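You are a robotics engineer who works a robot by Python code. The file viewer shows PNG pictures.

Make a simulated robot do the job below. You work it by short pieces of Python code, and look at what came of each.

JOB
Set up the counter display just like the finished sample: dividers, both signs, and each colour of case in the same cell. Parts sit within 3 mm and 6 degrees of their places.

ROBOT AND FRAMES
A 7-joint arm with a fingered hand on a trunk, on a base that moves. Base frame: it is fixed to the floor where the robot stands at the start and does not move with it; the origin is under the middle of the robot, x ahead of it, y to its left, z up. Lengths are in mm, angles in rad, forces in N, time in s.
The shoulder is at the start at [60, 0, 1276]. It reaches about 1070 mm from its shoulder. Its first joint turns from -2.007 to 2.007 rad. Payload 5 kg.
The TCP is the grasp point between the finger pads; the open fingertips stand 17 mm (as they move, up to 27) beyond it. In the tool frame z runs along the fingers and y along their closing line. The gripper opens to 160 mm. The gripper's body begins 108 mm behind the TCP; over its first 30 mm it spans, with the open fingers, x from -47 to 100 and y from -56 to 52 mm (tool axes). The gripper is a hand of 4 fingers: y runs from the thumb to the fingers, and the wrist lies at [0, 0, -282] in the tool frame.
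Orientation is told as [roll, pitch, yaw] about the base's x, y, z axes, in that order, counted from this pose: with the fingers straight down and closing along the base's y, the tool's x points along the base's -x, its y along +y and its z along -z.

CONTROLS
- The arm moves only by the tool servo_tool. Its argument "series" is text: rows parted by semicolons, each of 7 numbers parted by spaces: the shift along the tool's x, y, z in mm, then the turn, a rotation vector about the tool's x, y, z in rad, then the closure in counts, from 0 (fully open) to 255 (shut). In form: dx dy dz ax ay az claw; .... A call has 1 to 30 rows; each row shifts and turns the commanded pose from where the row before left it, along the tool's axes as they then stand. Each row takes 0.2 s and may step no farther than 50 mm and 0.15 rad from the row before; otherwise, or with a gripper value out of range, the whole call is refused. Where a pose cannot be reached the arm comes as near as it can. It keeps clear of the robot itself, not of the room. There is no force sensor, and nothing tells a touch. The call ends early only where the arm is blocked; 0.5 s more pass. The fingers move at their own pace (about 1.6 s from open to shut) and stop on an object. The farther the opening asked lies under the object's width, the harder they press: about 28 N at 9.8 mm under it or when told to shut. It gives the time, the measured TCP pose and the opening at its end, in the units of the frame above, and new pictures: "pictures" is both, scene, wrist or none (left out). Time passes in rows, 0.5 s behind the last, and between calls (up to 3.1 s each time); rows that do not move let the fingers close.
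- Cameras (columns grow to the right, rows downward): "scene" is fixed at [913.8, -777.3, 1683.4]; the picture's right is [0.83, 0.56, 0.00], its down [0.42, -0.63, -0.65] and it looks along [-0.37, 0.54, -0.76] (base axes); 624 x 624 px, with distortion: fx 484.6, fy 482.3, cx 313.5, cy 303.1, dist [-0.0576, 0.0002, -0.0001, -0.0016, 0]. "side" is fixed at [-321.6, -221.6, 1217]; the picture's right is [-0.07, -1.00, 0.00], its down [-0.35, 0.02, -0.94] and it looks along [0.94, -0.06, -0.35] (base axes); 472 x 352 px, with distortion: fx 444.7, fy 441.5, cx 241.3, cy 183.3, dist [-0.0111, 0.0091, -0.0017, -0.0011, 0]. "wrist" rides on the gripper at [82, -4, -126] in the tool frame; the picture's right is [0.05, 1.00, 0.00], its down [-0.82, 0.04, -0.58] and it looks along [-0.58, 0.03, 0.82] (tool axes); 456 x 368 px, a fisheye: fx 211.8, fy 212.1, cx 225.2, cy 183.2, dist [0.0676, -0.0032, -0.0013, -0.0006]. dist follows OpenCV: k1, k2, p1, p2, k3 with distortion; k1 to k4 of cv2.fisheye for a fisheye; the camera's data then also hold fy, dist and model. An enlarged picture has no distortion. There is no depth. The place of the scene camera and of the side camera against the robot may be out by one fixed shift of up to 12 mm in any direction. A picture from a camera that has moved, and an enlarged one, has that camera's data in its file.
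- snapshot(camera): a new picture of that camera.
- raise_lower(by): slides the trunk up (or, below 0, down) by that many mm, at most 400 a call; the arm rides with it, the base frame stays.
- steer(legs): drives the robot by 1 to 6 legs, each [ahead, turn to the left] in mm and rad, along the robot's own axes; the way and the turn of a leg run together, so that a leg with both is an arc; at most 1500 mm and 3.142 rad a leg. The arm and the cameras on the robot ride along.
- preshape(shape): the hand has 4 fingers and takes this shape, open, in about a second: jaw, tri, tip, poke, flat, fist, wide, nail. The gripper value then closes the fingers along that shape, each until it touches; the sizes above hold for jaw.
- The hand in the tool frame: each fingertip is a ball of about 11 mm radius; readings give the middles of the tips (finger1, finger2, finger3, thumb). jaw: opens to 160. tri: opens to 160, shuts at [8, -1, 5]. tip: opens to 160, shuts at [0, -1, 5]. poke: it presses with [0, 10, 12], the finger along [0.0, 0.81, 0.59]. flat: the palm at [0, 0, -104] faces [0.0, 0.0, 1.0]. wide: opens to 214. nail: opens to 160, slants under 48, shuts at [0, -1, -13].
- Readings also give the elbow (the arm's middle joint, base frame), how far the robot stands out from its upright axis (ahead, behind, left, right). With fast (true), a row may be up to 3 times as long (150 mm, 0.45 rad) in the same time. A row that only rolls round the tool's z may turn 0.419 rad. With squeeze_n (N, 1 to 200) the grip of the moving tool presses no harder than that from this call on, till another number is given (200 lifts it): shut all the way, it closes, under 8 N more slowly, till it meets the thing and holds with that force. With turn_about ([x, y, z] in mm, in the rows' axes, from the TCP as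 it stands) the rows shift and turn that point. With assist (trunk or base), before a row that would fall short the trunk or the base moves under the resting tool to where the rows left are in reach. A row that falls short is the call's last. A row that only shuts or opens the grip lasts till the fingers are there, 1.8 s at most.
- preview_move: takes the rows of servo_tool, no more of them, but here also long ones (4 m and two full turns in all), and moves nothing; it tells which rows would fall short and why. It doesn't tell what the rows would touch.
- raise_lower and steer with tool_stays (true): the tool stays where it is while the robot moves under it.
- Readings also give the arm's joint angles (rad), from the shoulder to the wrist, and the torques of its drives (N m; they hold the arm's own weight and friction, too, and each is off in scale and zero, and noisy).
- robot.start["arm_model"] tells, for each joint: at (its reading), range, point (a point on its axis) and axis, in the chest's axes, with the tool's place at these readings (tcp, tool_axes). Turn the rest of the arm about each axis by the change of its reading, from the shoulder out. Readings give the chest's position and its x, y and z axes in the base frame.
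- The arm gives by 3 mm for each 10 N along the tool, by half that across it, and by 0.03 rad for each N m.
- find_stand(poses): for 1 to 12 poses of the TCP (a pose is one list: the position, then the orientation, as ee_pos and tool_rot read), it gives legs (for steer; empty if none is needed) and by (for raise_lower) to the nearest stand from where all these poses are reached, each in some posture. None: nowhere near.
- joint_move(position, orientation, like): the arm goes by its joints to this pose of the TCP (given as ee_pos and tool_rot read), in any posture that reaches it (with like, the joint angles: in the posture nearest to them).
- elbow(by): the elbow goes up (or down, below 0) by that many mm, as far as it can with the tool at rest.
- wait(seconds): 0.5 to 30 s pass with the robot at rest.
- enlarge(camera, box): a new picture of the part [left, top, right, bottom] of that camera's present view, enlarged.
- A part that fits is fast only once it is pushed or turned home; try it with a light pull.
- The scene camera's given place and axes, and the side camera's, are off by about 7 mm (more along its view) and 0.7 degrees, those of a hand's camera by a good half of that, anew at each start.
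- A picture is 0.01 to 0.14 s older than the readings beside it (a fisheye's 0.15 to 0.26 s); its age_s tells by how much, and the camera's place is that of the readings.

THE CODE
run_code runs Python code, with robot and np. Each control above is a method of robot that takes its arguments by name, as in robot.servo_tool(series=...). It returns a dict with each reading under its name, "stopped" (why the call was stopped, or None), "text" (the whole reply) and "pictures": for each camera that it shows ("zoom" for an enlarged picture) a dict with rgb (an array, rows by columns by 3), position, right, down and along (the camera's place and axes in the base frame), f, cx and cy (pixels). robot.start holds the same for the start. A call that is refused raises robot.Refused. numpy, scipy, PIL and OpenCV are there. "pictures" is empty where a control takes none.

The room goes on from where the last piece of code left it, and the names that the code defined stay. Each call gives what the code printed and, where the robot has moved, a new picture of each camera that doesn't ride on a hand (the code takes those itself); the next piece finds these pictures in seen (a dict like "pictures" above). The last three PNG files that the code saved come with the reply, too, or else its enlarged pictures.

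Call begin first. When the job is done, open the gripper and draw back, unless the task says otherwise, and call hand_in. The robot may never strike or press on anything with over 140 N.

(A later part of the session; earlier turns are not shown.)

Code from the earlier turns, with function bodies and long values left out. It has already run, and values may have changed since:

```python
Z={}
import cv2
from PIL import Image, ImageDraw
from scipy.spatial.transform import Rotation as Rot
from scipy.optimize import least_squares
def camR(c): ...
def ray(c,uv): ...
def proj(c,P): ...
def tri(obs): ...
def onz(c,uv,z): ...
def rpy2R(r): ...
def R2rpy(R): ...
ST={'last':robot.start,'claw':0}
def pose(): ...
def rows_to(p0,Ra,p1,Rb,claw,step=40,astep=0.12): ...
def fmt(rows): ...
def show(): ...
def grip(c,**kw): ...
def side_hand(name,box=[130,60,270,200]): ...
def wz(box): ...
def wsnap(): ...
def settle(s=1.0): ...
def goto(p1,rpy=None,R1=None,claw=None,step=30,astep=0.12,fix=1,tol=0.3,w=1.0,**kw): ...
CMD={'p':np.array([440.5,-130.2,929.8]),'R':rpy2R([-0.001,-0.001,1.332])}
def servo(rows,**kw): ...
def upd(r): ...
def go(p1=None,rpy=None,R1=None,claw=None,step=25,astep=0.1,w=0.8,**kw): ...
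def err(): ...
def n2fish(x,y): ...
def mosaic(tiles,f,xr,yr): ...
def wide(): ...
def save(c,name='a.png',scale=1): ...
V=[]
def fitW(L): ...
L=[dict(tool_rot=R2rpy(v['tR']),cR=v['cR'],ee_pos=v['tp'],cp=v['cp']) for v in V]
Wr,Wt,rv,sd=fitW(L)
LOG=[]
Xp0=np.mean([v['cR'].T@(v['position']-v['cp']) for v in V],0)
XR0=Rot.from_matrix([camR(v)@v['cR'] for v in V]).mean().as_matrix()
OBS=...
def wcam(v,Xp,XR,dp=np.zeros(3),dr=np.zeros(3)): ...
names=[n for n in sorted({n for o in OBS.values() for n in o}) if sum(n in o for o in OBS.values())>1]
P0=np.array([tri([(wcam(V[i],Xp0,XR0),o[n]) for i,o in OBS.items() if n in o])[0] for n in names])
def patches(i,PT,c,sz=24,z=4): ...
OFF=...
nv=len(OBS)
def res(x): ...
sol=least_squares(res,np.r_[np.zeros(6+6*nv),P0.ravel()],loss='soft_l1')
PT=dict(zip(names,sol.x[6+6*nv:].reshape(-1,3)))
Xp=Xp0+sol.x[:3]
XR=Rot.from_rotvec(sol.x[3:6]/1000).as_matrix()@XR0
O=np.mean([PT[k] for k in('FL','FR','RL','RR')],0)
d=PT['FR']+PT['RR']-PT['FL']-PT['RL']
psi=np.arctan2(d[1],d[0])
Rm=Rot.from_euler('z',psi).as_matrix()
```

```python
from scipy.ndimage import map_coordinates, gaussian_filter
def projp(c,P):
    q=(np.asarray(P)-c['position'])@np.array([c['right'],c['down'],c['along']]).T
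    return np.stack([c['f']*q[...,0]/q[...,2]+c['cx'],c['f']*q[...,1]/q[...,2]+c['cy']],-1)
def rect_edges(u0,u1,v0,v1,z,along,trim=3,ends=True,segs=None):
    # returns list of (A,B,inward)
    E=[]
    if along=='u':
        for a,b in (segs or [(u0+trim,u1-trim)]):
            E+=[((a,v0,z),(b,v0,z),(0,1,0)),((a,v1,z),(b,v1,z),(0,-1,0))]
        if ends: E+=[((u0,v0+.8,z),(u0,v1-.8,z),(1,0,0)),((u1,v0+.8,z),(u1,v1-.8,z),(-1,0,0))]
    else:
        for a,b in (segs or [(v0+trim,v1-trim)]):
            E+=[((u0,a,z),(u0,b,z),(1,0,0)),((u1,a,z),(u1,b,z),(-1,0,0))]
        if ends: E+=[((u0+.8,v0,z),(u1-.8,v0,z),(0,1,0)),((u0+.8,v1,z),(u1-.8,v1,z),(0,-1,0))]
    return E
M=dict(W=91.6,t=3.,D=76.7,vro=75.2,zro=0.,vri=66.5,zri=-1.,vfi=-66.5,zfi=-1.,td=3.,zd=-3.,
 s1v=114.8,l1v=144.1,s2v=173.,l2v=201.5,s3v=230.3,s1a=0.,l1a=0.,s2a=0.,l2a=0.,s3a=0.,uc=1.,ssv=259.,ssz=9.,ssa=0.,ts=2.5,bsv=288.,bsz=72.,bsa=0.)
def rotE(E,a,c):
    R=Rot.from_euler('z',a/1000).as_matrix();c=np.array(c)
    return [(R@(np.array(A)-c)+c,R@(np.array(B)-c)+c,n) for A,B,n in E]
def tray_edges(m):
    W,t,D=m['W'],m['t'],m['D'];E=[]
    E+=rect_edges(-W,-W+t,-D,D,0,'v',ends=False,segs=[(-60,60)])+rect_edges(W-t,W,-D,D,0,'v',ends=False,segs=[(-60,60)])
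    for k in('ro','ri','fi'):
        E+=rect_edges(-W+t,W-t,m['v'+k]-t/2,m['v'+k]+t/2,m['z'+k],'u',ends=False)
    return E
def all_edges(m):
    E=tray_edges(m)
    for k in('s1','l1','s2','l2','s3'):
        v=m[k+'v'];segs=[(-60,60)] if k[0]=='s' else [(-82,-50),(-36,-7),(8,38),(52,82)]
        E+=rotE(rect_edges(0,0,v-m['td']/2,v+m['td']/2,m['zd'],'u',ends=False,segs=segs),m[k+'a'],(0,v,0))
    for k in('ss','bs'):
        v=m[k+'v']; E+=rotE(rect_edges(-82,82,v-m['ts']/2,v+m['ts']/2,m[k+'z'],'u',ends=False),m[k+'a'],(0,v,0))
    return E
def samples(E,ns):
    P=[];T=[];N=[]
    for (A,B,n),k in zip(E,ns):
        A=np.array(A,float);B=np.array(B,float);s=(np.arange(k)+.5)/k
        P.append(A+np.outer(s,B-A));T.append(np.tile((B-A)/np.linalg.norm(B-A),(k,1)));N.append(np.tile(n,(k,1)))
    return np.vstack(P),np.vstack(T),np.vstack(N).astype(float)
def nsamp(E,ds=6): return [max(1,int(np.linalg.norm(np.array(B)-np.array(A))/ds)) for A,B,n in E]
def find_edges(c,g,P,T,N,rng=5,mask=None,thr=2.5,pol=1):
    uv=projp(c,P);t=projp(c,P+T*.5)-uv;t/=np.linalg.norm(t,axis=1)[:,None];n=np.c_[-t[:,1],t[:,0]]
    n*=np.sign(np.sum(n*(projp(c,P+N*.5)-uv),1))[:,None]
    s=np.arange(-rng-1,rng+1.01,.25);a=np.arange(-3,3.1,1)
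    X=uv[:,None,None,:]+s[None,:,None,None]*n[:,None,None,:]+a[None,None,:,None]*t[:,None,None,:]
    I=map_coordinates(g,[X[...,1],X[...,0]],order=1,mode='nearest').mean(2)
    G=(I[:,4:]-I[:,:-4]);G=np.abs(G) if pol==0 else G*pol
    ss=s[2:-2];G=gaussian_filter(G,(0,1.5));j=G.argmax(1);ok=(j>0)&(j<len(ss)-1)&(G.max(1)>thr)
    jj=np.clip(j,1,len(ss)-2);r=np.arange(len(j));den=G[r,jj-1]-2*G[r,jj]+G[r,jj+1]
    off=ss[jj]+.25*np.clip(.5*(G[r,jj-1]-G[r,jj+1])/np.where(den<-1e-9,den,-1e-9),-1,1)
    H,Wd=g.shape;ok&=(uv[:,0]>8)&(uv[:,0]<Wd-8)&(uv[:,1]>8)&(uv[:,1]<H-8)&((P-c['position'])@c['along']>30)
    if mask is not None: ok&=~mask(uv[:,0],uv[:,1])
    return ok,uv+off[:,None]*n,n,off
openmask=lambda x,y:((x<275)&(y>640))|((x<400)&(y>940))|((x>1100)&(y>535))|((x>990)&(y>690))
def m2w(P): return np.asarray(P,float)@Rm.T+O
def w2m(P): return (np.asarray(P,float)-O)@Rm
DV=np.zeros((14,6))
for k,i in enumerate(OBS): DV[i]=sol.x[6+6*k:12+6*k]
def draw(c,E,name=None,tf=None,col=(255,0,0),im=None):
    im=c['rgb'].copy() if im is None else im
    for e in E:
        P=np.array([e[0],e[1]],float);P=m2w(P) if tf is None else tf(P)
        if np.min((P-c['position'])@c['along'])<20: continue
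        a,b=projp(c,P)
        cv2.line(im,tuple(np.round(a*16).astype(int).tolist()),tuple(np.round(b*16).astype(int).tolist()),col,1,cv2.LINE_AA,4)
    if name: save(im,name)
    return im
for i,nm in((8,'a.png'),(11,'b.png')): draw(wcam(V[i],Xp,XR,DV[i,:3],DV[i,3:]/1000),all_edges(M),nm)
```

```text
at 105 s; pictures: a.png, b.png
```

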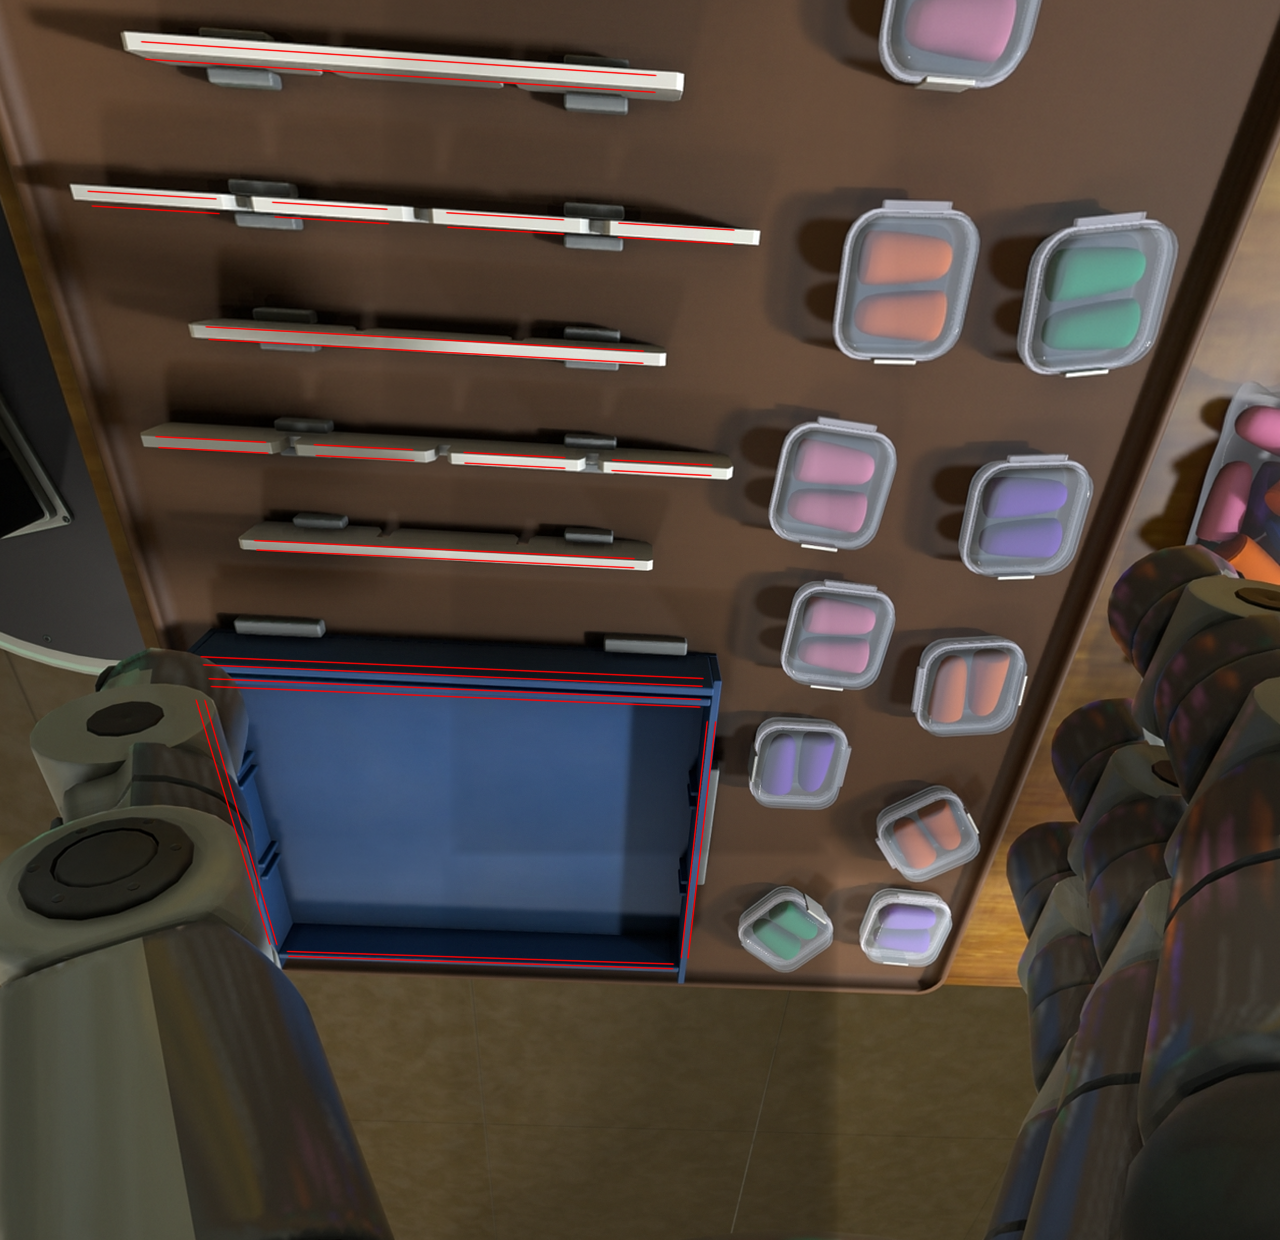

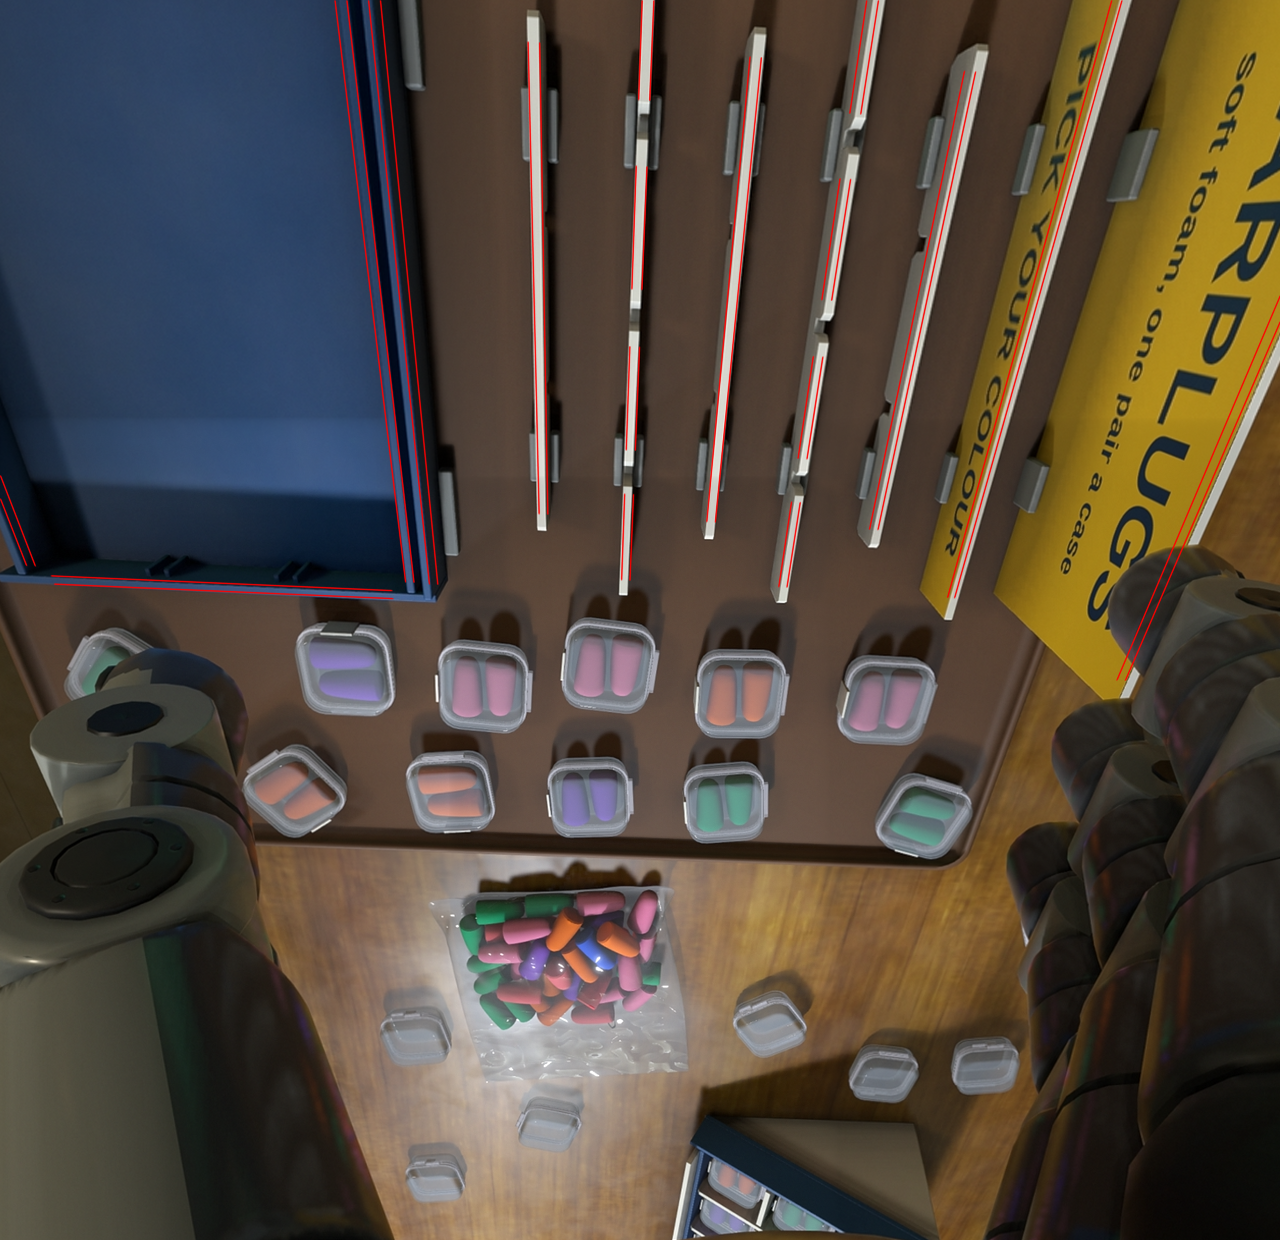

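```python
M.update(s3v=231.3,l2v=202.3,ssv=260.5,bsv=290.,bsz=73.)
G=[gaussian_filter(v['rgb'][...,2].astype(np.float32),0.6) for v in V]
keys=[k for k in M if k not in('D','uc')]
ns=nsamp(all_edges(M))
def unpack(x):
    m=dict(M);m.update(zip(keys,x[:len(keys)]));y=x[len(keys):]
    return m,y[:3],y[3]/1000,y[4:7],y[7:10],y[10],y[11:].reshape(-1,6)
x=np.r_[[M[k] for k in keys],O,psi*1000,Xp-Xp0,Rot.from_matrix(XR@XR0.T).as_rotvec()*1000,0,DV.ravel()]
def cams(x):
    m,O_,ps,dxp,dxr,fs,dv=unpack(x);XR_=Rot.from_rotvec(dxr/1000).as_matrix()@XR0
    C=[wcam(V[i],Xp0+dxp,XR_,dv[i,:3],dv[i,3:]/1000) for i in range(len(V))]
    for c in C: c['f']*=1+fs/1000
    P,T,N=samples(all_edges(m),ns);R=Rot.from_euler('z',ps).as_matrix()
    return C,P@R.T+O_,T@R.T,N@R.T
x00=x.copy()
for rng in(7,5,3,2.5):
    C,P,T,N=cams(x);F=[find_edges(c,g,P,T,N,rng,openmask) for c,g in zip(C,G)]
    def res(x):
        C,P,T,N=cams(x);m,O_,ps,dxp,dxr,fs,dv=unpack(x)
        r=np.concatenate([np.sum((projp(c,P[ok])-q[ok])*n[ok],1) for c,(ok,q,n,o) in zip(C,F)])
        r=r/np.sqrt(np.sqrt(1+(r/.7)**2))/1.5
        return np.r_[r,dxp/4,dxr/7,fs/2,(dv/[.8,.8,.8,2,2,2]).ravel(),(x-x00)[:len(keys)+4]/10]
    s_=least_squares(res,x,max_nfev=8);x=s_.x
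    print(rng,s_.cost,[int(f[0].sum()) for f in F],[round(float(np.median(np.abs(f[3][f[0]]))),2) for f in F])
m,O_,ps,dxp,dxr,fs,dv=unpack(x)
print({k:round(float(v),2) for k,v in m.items()});print(O_,ps,dxp,dxr,fs);print(dv)
```

```text
7 243.39307489322812 [483, 386, 408, 415, 394, 414, 423, 268, 318, 365, 354, 363, 338, 430] [1.67, 3.44, 1.35, 4.32, 2.79, 1.42, 1.68, 2.74, 1.2, 2.6, 2.27, 1.47, 2.14, 1.73]
5 173.0784644290269 [489, 396, 422, 496, 403, 436, 432, 283, 369, 374, 381, 390, 349, 457] [0.09, 0.14, 0.11, 0.1, 0.12, 0.1, 0.13, 0.21, 0.11, 0.1, 0.14, 0.09, 0.17, 0.11]
3 134.9950351672094 [490, 396, 422, 488, 409, 436, 417, 284, 369, 375, 389, 390, 348, 457] [0.08, 0.14, 0.13, 0.1, 0.14, 0.09, 0.12, 0.22, 0.11, 0.1, 0.12, 0.1, 0.13, 0.11]
2.5 129.11285488188528 [490, 383, 422, 488, 409, 436, 417, 288, 369, 381, 389, 390, 351, 457] [0.09, 0.13, 0.13, 0.08, 0.15, 0.09, 0.11, 0.22, 0.12, 0.1, 0.13, 0.1, 0.15, 0.11]
{'W': 91.53, 't': 2.59, 'D': 76.7, 'vro': 75.43, 'zro': 6.09, 'vri': 68.23, 'zri': 0.13, 'vfi': -66.85, 'zfi': 0.32, 'td': 3.07, 'zd': -2.52, 's1v': 114.86, 'l1v': 143.91, 's2v': 172.96, 'l2v': 202.01, 's3v': 231.07, 's1a': -0.41, 'l1a': -0.53, 's2a': -0.4, 'l2a': -0.5, 's3a': -0.49, 'uc': 1.0, 'ssv': 260.14, 'ssz': 7.3, 'ssa': 0.05, 'ts': 2.9, 'bsv': 289.47, 'bsz': 72.39, 'bsa': -0.62}
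[ 426.91 -191.02  781.51] -0.2472624138981914 [-2.26 -6.11 -5.91] [ -2.57 -10.03  -1.54] 1.6914630791358685
[[ 0.07 -0.49 -1.1   0.21 -2.29  1.39]
 [ 1.44 -1.09  1.21  1.14 -0.11  0.41]
 [-0.88 -0.68 -1.13 -0.39  0.72  0.8 ]
 [-0.37 -0.8  -0.19 -3.43  1.58 -0.91]
 [-0.77 -0.34 -0.07  0.49  0.49  0.05]
 [ 0.15  0.08 -1.45 -0.36  0.11  0.33]
 [-0.96  0.68  1.74  1.05  1.58  1.74]
 [-0.21  0.13 -0.19  0.97 -0.04  0.77]
 [-1.22  0.8   0.78  0.59  1.26  0.51]
 [-0.32 -0.57 -0.26  2.23 -1.31 -1.93]
 [ 0.03  0.89  0.2   0.27  0.66  0.12]
 [ 1.21  1.51 -1.23  0.63 -0.7   0.43]
 [ 1.16 -0.15  1.29  1.68 -1.79 -3.45]
 [ 0.67  0.04  0.41 -3.74  0.95 -0.73]]
at 105 s; pictures: none, as the robot has not moved
```

```python
M=m;O=O_.copy();psi=ps;Rm=Rot.from_euler('z',psi).as_matrix();Xp=Xp0+dxp;XR=Rot.from_rotvec(dxr/1000).as_matrix()@XR0;FS=1+fs/1000
C,_,_,_=cams(x);CV=C;print(Xp)
def ortho(c,plane,val,ar,br,s=6,grid=10,gain=1.0):
    a=np.arange(ar[0],ar[1],1/s);b=np.arange(br[1],br[0],-1/s);A,B=np.meshgrid(a,b);Z_=np.full_like(A,val)
    P={'z':np.stack([A,B,Z_],-1),'v':np.stack([A,Z_,B],-1),'u':np.stack([Z_,A,B],-1)}[plane]
    uv=projp(c,m2w(P)).astype(np.float32)
    im=cv2.remap(c['rgb'],uv[...,0],uv[...,1],cv2.INTER_CUBIC)
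    if gain!=1: im=np.clip(255*(im/255.)**(1/gain),0,255).astype(np.uint8)
    I=Image.fromarray(im);d=ImageDraw.Draw(I)
    if grid:
        for g in np.arange(np.ceil(ar[0]/grid)*grid,ar[1],grid):
            X=(g-ar[0])*s;d.line([X,0,X,6],fill='yellow');d.text((X+2,6),'%g'%g,fill='yellow')
            for h in np.arange(np.ceil(br[0]/grid)*grid,br[1],grid):
                Y=(br[1]-h)*s;d.line([X-2,Y,X+2,Y],fill='red');d.line([X,Y-2,X,Y+2],fill='red')
        for h in np.arange(np.ceil(br[0]/grid)*grid,br[1],grid):
            Y=(br[1]-h)*s;d.line([0,Y,6,Y],fill='yellow');d.text((8,Y-5),'%g'%h,fill='yellow')
    return np.array(I)
save(np.vstack([ortho(CV[0],'v',M[k]-1.5,(-100,100),(-30,5)) for k in('s1v','l1v','s2v','l2v')]+[ortho(CV[0],'v',M['ssv']-1.5,(-100,100),(-30,15))]),'a.png')
save(np.vstack([ortho(CV[4],'u',-M['W']+M['t'],(-90,90),(-30,12),gain=1.5),ortho(CV[10],'u',M['W']-M['t'],(-90,90),(-30,12),gain=2),ortho(CV[12],'u',-M['W'],(-90,90),(-30,12),gain=1.5),ortho(CV[12],'u',M['W']-M['t'],(-90,90),(-30,12),gain=2)]),'b.png')
save(ortho(CV[0],'v',M['bsv']-1.5,(-100,100),(-30,80)),'c.png')
```

```text
[  79.49  -10.04 -131.86]
at 105 s; pictures: a.png, b.png, c.png
```

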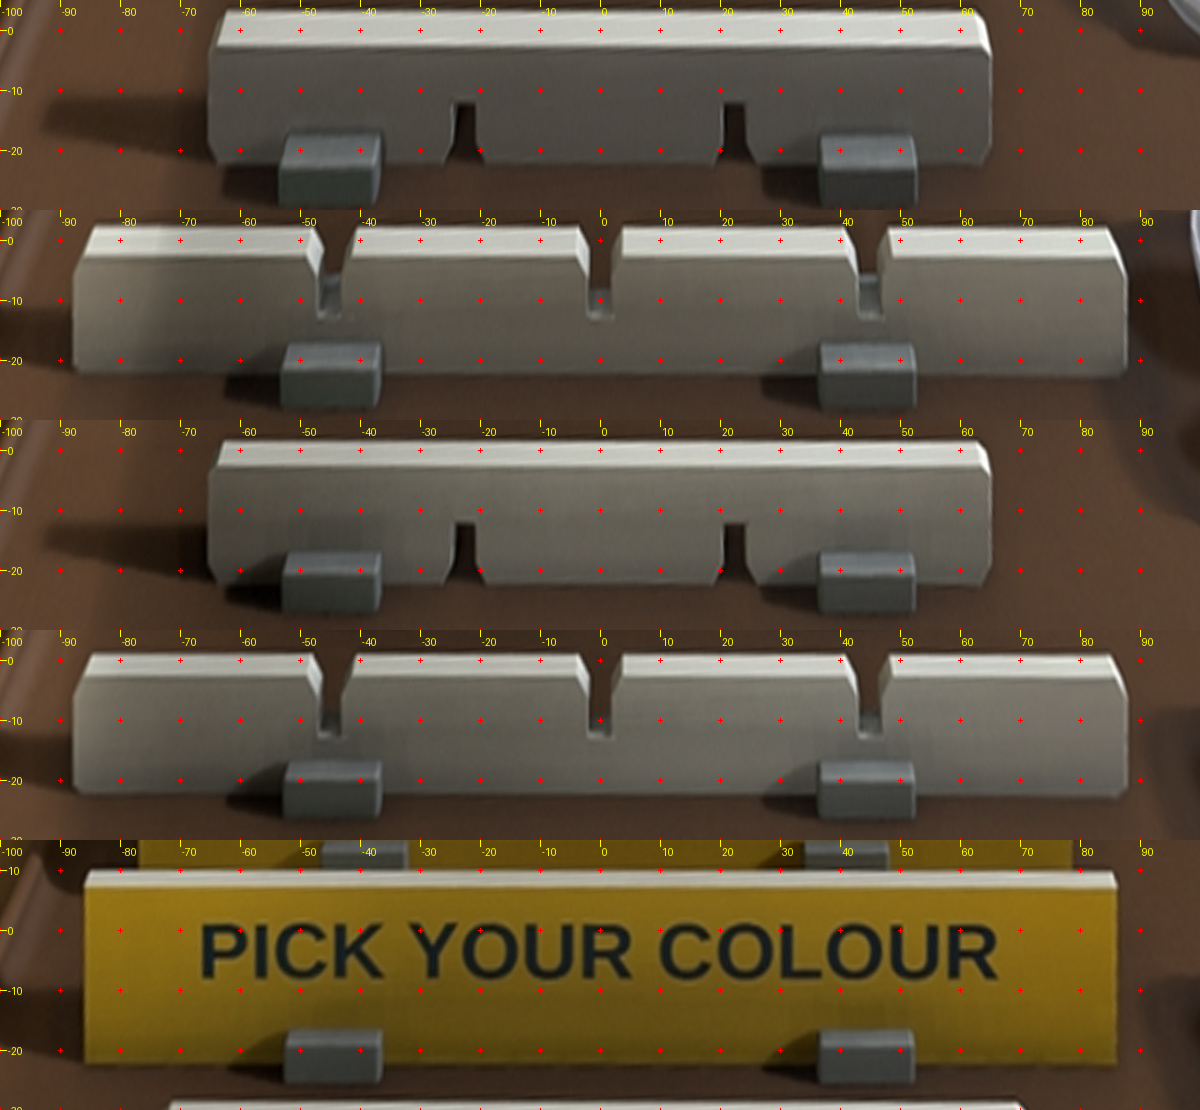

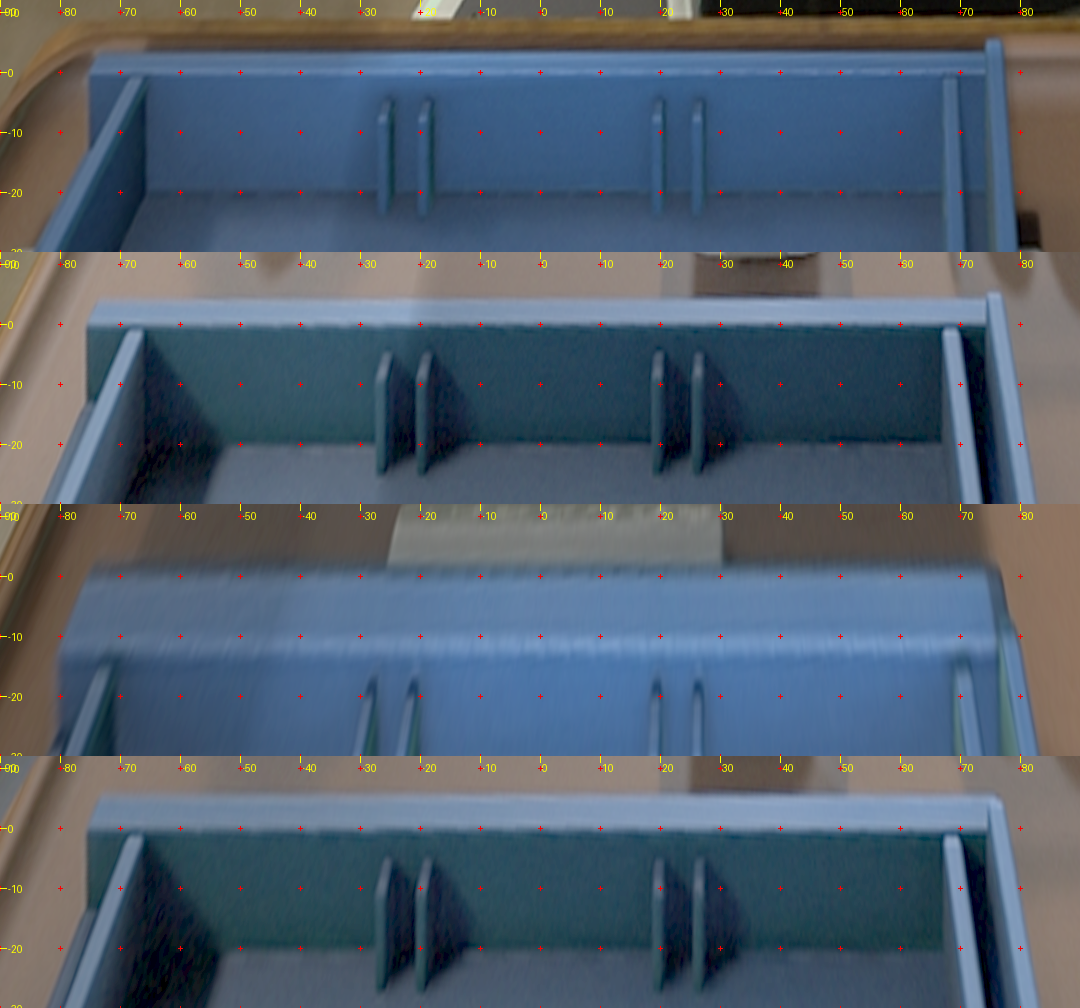

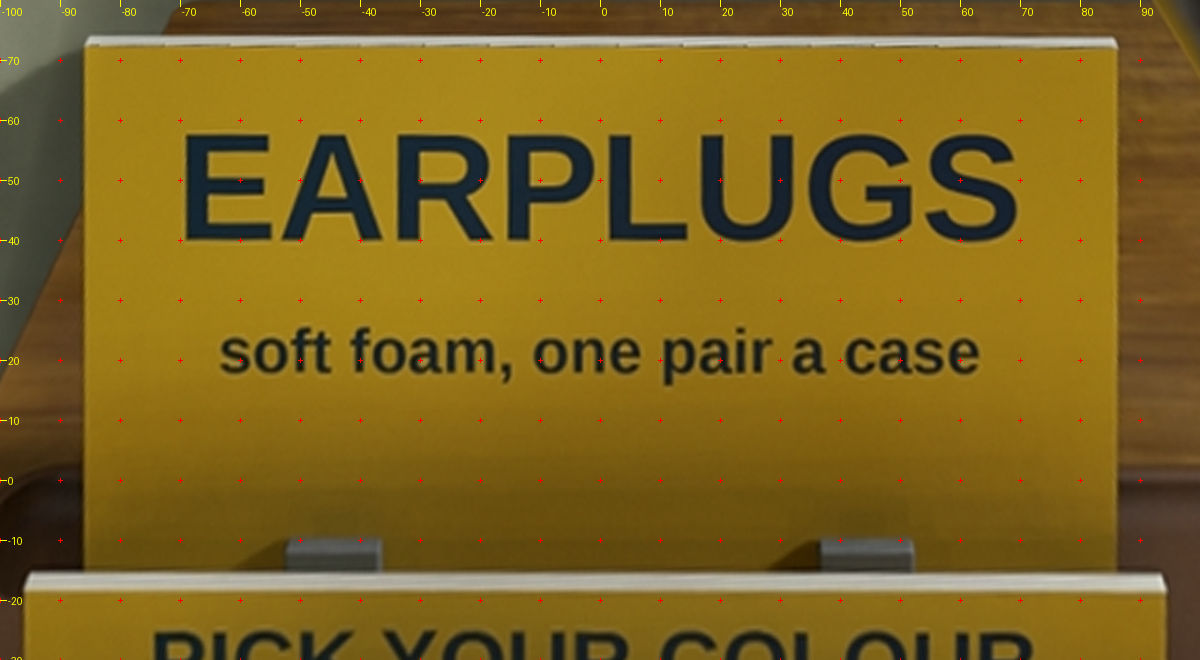

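```python
def fitcam(cs,E,d0=np.zeros(6),rngs=(6,4,2.5),mask=None,sig=(10,10,10,15,15,15),ds=5,pts=None,verbose=True):
    P,T,N=samples(E,nsamp(E,ds));P=m2w(P);T=T@Rm.T;N=N@Rm.T
    gs=[gaussian_filter(c['rgb'][...,2].astype(np.float32),0.6) for c in cs];d=np.array(d0,float)
    for rng in rngs:
        F=[find_edges(adj(c,d),g,P,T,N,rng,mask) for c,g in zip(cs,gs)]
        def res(d):
            r=np.concatenate([np.sum((projp(adj(c,d),P[ok])-q[ok])*n[ok],1) for c,(ok,q,n,o) in zip(cs,F)])
            return np.r_[r/np.sqrt(np.sqrt(1+(r/.7)**2)),d/np.array(sig)]
        d=least_squares(res,d,max_nfev=10).x
    if verbose: print('fit',d,[int(f[0].sum()) for f in F],[round(float(np.median(np.abs(f[3][f[0]]))),2) for f in F])
    return d
def adj(c,d):
    A=camR(c)@Rot.from_rotvec(d[3:]/1000).as_matrix().T;o=dict(c);o.update(position=c['position']+d[:3],right=A[0],down=A[1],along=A[2]);return o
def fitpts(obs):
    return least_squares(lambda d:np.r_[np.concatenate([projp(adj(c,d),m2w(P))-uv for c,P,uv in obs])/1.5,d/np.array([10,10,10,15,15,15])],np.zeros(6)).x
W=M['W']
dS=fitpts([(Z['tray'],(-W,-75.3,0),(46,238)),(Z['tray'],(W,-75.3,0),(308,492)),(Z['div'],(-86,M['bsv'],M['bsz']),(306,62)),(Z['div'],(86,M['bsv'],M['bsz']),(574,246)),(Z['div'],(-86,M['ssv'],M['ssz']),(258,191)),(Z['div'],(86,M['ssv'],M['ssz']),(514,378))])
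dS=fitcam([Z['tray'],Z['div']],all_edges(M),dS)
dD=fitpts([(Z['stray'],(-W,-75.3,0),(342,258)),(Z['stray'],(W,-75.3,0),(408,77)),(Z['sdiv'],(-86,M['bsv'],M['bsz']),(29,129)),(Z['sdiv'],(86,M['bsv'],M['bsz']),(202,8)),(Z['sdiv'],(-86,M['ssv'],M['ssz']),(98,238)),(Z['sdiv'],(86,M['ssv'],M['ssz']),(255,103))])
dD=fitcam([Z['stray'],Z['sdiv']],all_edges(M),dD)
SC=adj({k:v for k,v in robot.start['pictures']['scene'].items()},dS);SD=adj(robot.start['pictures']['side'],dD)
def fz(cam,P,half):
    c=SC if cam=='scene' else SD;u,v=proj(c,P);H,Wd=c['rgb'].shape[:2]
    box=[int(max(0,u-half)),int(max(0,v-half*H/Wd)),int(min(Wd,u+half)),int(min(H,v+half*H/Wd))]
    return adj(robot.enlarge(camera=cam,box=box)['pictures']['zoom'],dS if cam=='scene' else dD)
Y0=psi+2*np.pi
# hand's x axis toward the side camera
p=np.array([400,-260,930.]);d=p-SD['position'];az=np.arctan2(d[1],d[0]);el=np.arctan2(-d[2],np.hypot(d[0],d[1]));print(az,el)
go(p,[0,el,az]);grip(245);settle(1);show();print(ST['last']['fingertips'])
H1=fz('side',p+[0,0,25],42);H1['cp'],H1['cR']=CMD['p'].copy(),CMD['R'].copy()
def tortho(c,cp,cR,yr=(-70,70),zr=(-70,25),s=8,x=0):
    a=np.arange(yr[0],yr[1],1/s);b=np.arange(zr[0],zr[1],1/s);A,B=np.meshgrid(a,b)
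    uv=projp(c,np.stack([A*0+x,A,B],-1)@cR.T+cp).astype(np.float32);im=cv2.remap(c['rgb'],uv[...,0],uv[...,1],cv2.INTER_CUBIC)
    I=Image.fromarray(np.clip(255*(im/255.)**.6,0,255).astype(np.uint8));d=ImageDraw.Draw(I)
    for g in np.arange(-70,71,10):
        X=(g-yr[0])*s;d.text((X+2,2),'%g'%g,fill='yellow');d.text((2,(g-zr[0])*s),'%g'%g,fill='yellow')
        for h in np.arange(-70,71,10):
            Y=(h-zr[0])*s;d.line([X-2,Y,X+2,Y],fill='red');d.line([X,Y-2,X,Y+2],fill='red')
    return np.array(I)
save(tortho(H1,H1['cp'],H1['cR']),'a.png')
def wz2(box):
    c=wz(box);c['cp'],c['cR']=CMD['p'].copy(),CMD['R'].copy();o=wcam(c,Xp,XR);o['f']*=FS;o['cp'],o['cR']=c['cp'],c['cR'];return o
Hw=wz2([165,120,285,240]);save(Hw,'b.png',2)
```

```text
fit [17.05  3.39  3.06 -2.   -4.57  4.14] [412, 458] [0.17, 0.06]
fit [ 9.02 -4.56  1.81  0.35  0.71 -2.99] [326, 401] [0.15, 0.07]
-0.047454766228505696 0.38467360515687216
t 111.8 pos [398.3, -261.9, 929.7] rot [0.002, 0.389, -0.044] open 5.8 q [0.998, 0.883, 0.569, 1.874, -1.063, 1.185, -1.813]
[[29.6, 12.4, 6.0], [-0.3, 13.7, 5.5], [-30.2, 12.9, 6.2], [0.6, -16.6, 4.2]]
at 112 s; pictures: scene, side, a.png, b.png
```

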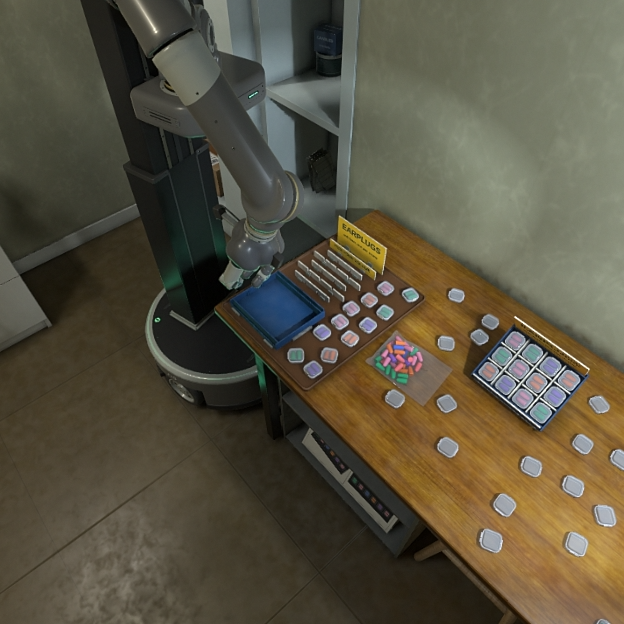

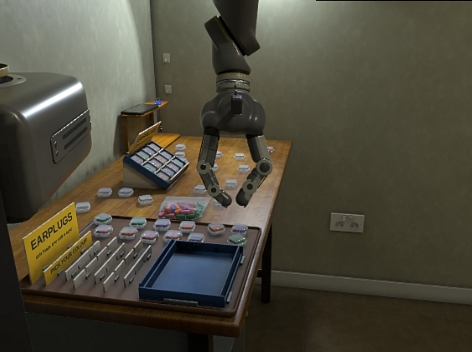

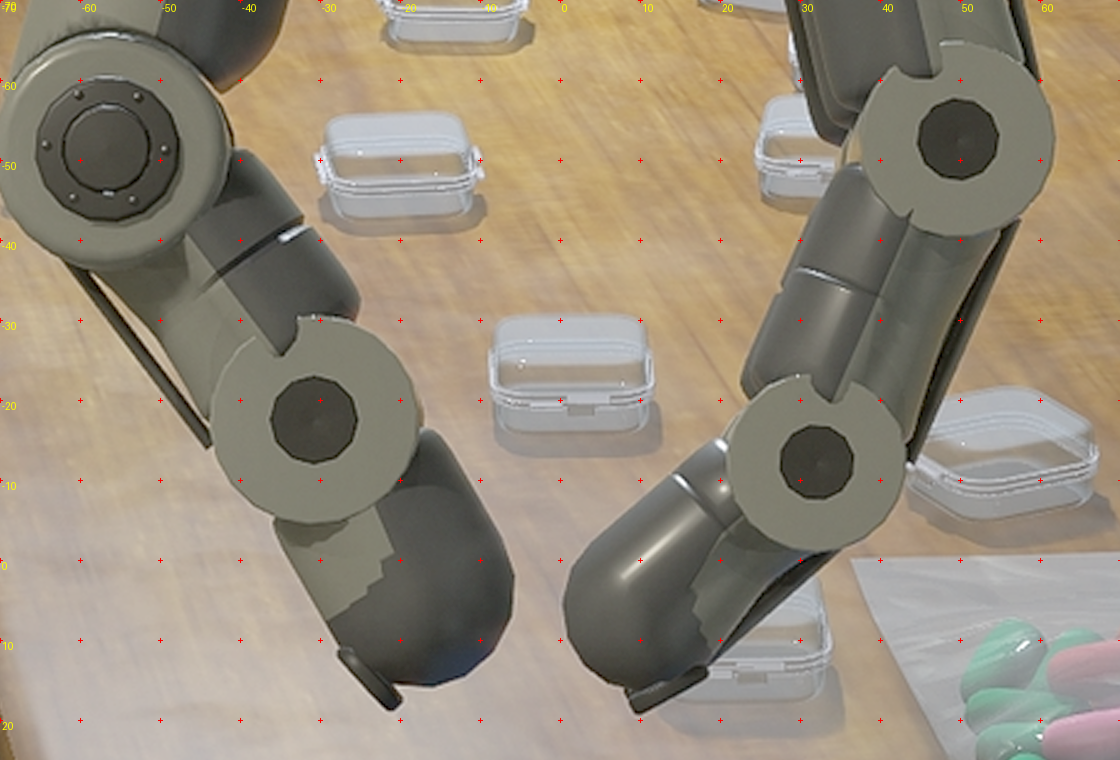

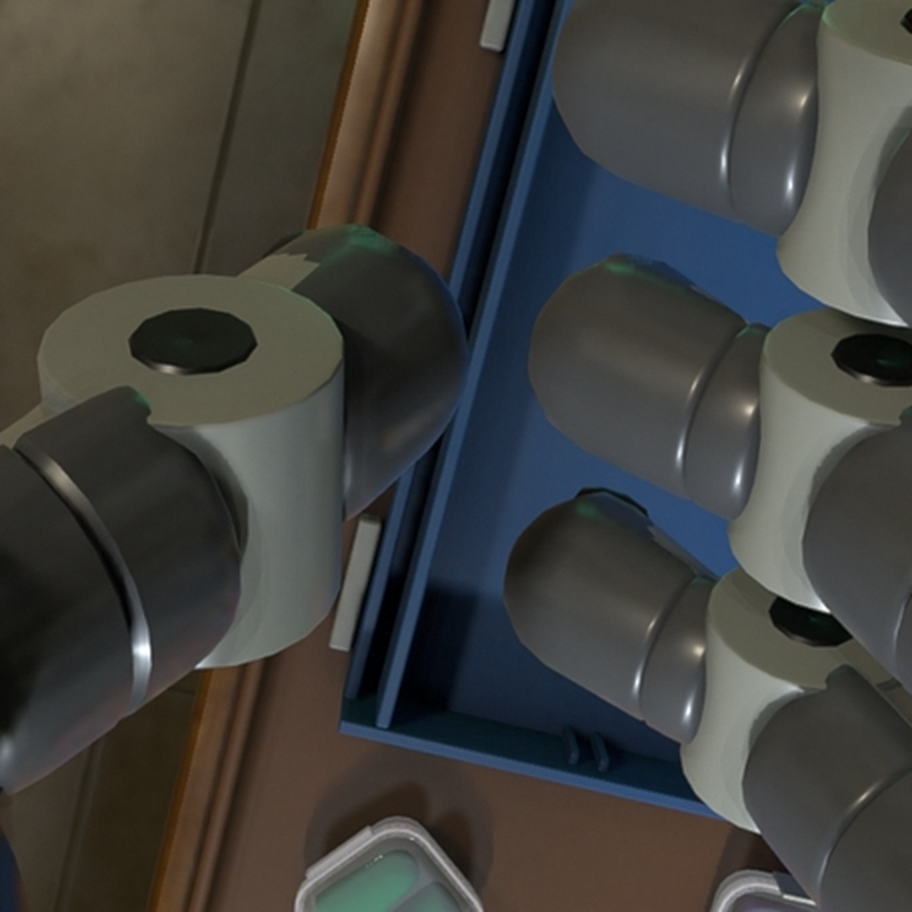

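```python
grip(0);r=upd(robot.preshape(shape='tip'))
def tortho(c,cp,cR,yr=(-75,145),zr=(-130,30),s=5,x=0):
    a=np.arange(yr[0],yr[1],1/s);b=np.arange(zr[0],zr[1],1/s);A,B=np.meshgrid(a,b)
    uv=projp(c,np.stack([A*0+x,A,B],-1)@cR.T+cp).astype(np.float32);im=cv2.remap(c['rgb'],uv[...,0],uv[...,1],cv2.INTER_CUBIC)
    I=Image.fromarray(np.clip(255*(im/255.)**.6,0,255).astype(np.uint8));d=ImageDraw.Draw(I)
    for g in np.arange(-150,151,10):
        X=(g-yr[0])*s;d.text((X+2,2),'%g'%g,fill='yellow');d.text((2,(g-zr[0])*s),'%g'%g,fill='yellow')
        for h in np.arange(-150,151,10):
            Y=(h-zr[0])*s;d.line([X-2,Y,X+2,Y],fill='red');d.line([X,Y-2,X,Y+2],fill='red')
    return np.array(I)
grip(188);settle(1);print(ST['last']['opening'],ST['last']['fingertips'])
H2=fz('side',CMD['p']+CMD['R']@[0,35,-50],72);save(tortho(H2,CMD['p'],CMD['R']),'a.png')
H3=fz('side',CMD['p']+CMD['R']@[0,0,-20],45);save(tortho(H3,CMD['p'],CMD['R'],(-70,70),(-65,25),8),'b.png')
save(np.hstack([ortho(CV[i],'z',-14,(85,215),(-110,330),s=3,grid=20) for i in(1,8,11)]),'c.png')
```

```text
43.0 [[30.1, 123.0, -12.6], [-0.3, 31.8, 7.0], [-30.0, 119.8, -10.9], [-0.4, -34.5, 4.2]]
at 118 s; pictures: scene, side, a.png, b.png, c.png
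```

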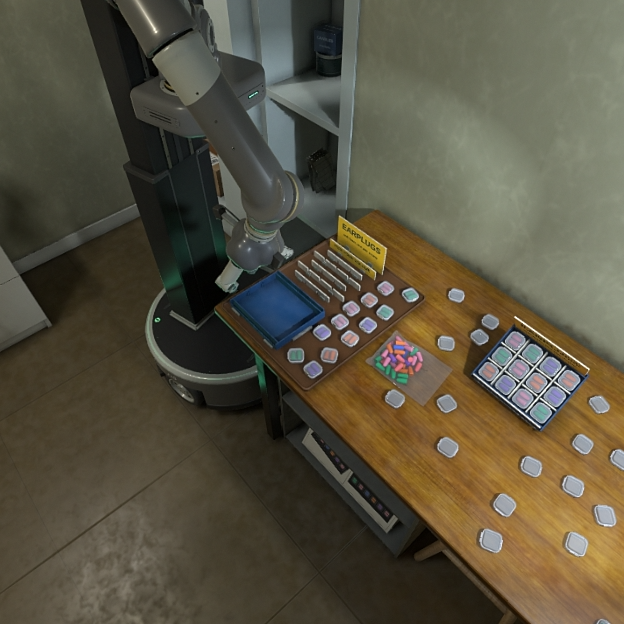

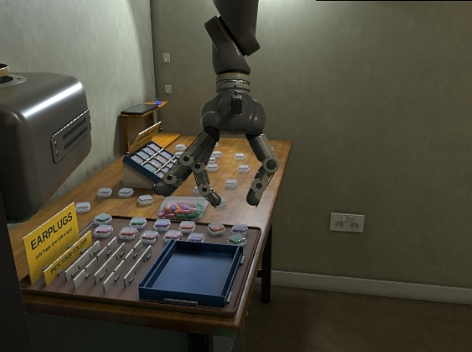

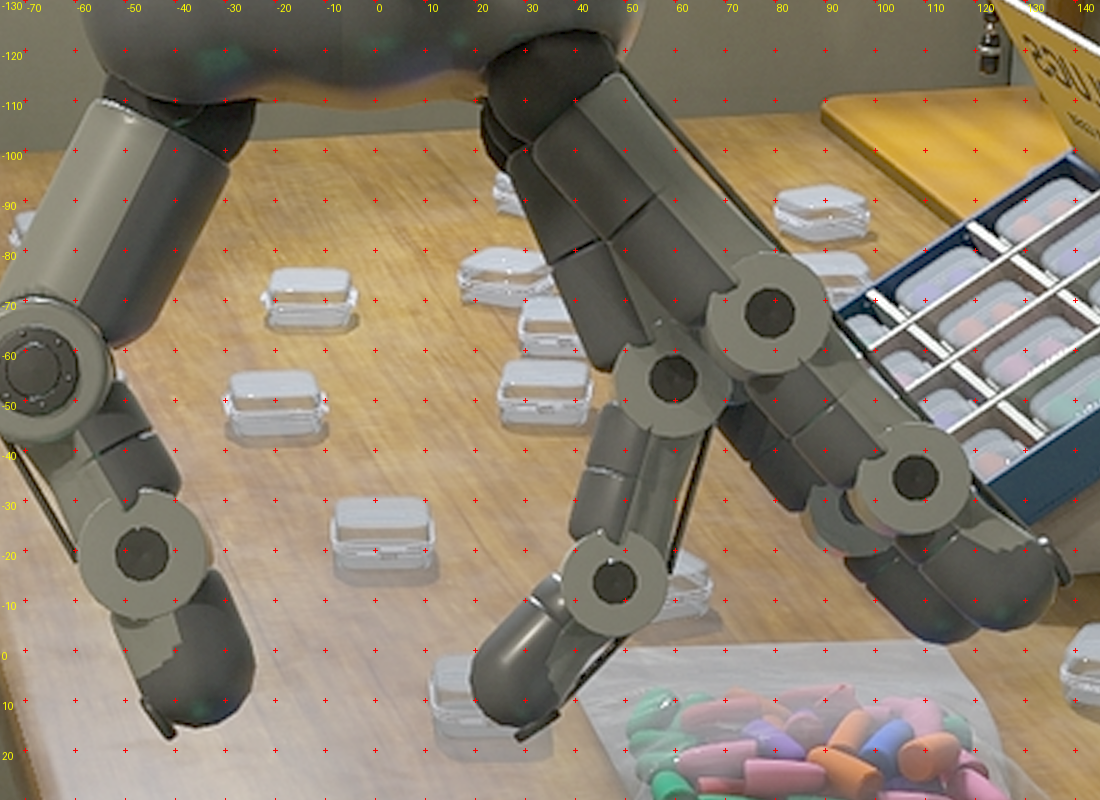

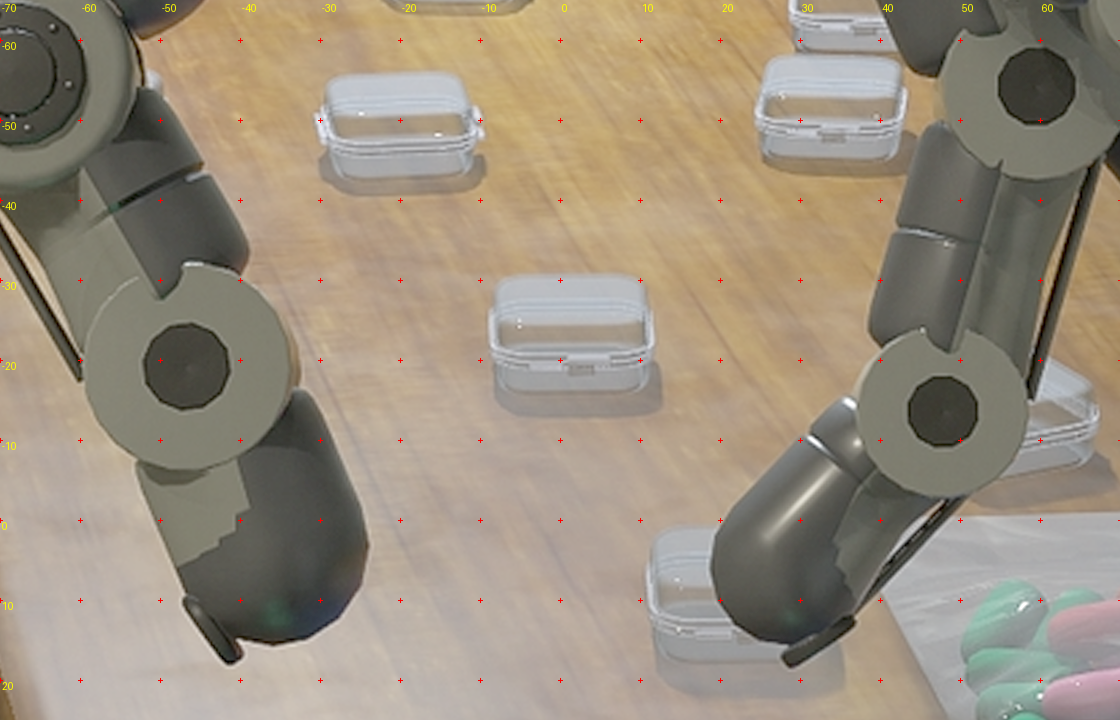

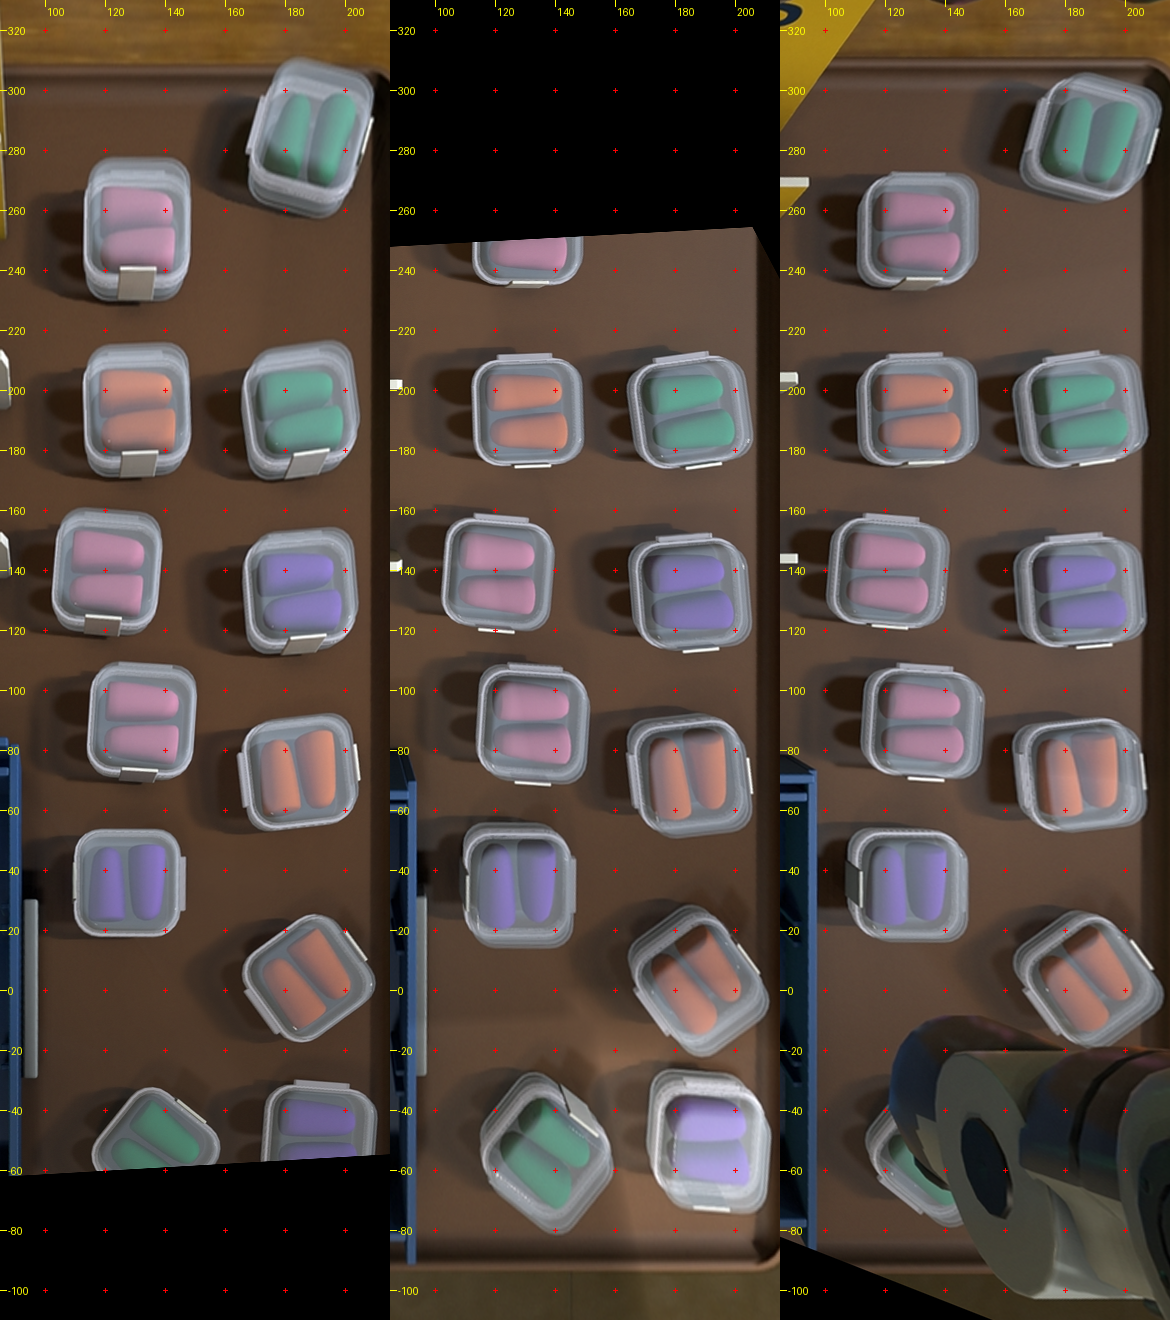

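```python
def tcam(c):
    return dict(position=Xp.copy(),right=XR[0],down=XR[1],along=XR[2],f=c['f'],cx=c['cx'],cy=c['cy'],rgb=c['rgb'])
grip(243);settle(1);print(ST['last']['opening'],ST['last']['fingertips'])
Hw=wz2([190,130,270,210]);c=tcam(Hw)
im=cv2.resize(c['rgb'],None,fx=2,fy=2,interpolation=cv2.INTER_CUBIC)
def drawball(im,c,P,r,s=2,col=(255,0,0)):
    P=np.array(P,float);d=P-c['position'];D=np.linalg.norm(d);d/=D;a=np.cross(d,[0,1,0]);a/=np.linalg.norm(a);b=np.cross(d,a)
    t=np.linspace(0,2*np.pi,60);Q=P-d*r*r/D+(np.outer(np.cos(t),a)+np.outer(np.sin(t),b))*r*np.sqrt(1-r*r/D/D)
    cv2.polylines(im,[np.round((projp(c,Q)+.5)*s*16-8).astype(np.int32)],True,col,1,cv2.LINE_AA,4)
o=ST['last']['opening']
drawball(im,c,(0,-0.7+o/2+10.5,5.8),10.5);drawball(im,c,(0,-0.7-o/2-12,4.),12)
save(im,'a.png')
H3=fz('side',CMD['p']+CMD['R']@[0,0,-20],45);save(tortho(H3,CMD['p'],CMD['R'],(-70,70),(-65,25),8),'b.png')
print(err())
```

```text
8.9 [[30.3, 123.9, -15.0], [0.3, 14.3, 6.4], [-29.7, 125.6, -15.1], [-0.5, -16.1, 4.5]]
(array([-1.7, -1.9, -0.3]), array([2.04, 4.27, 2.68]))
at 121 s; pictures: scene, side, a.png, b.png
```

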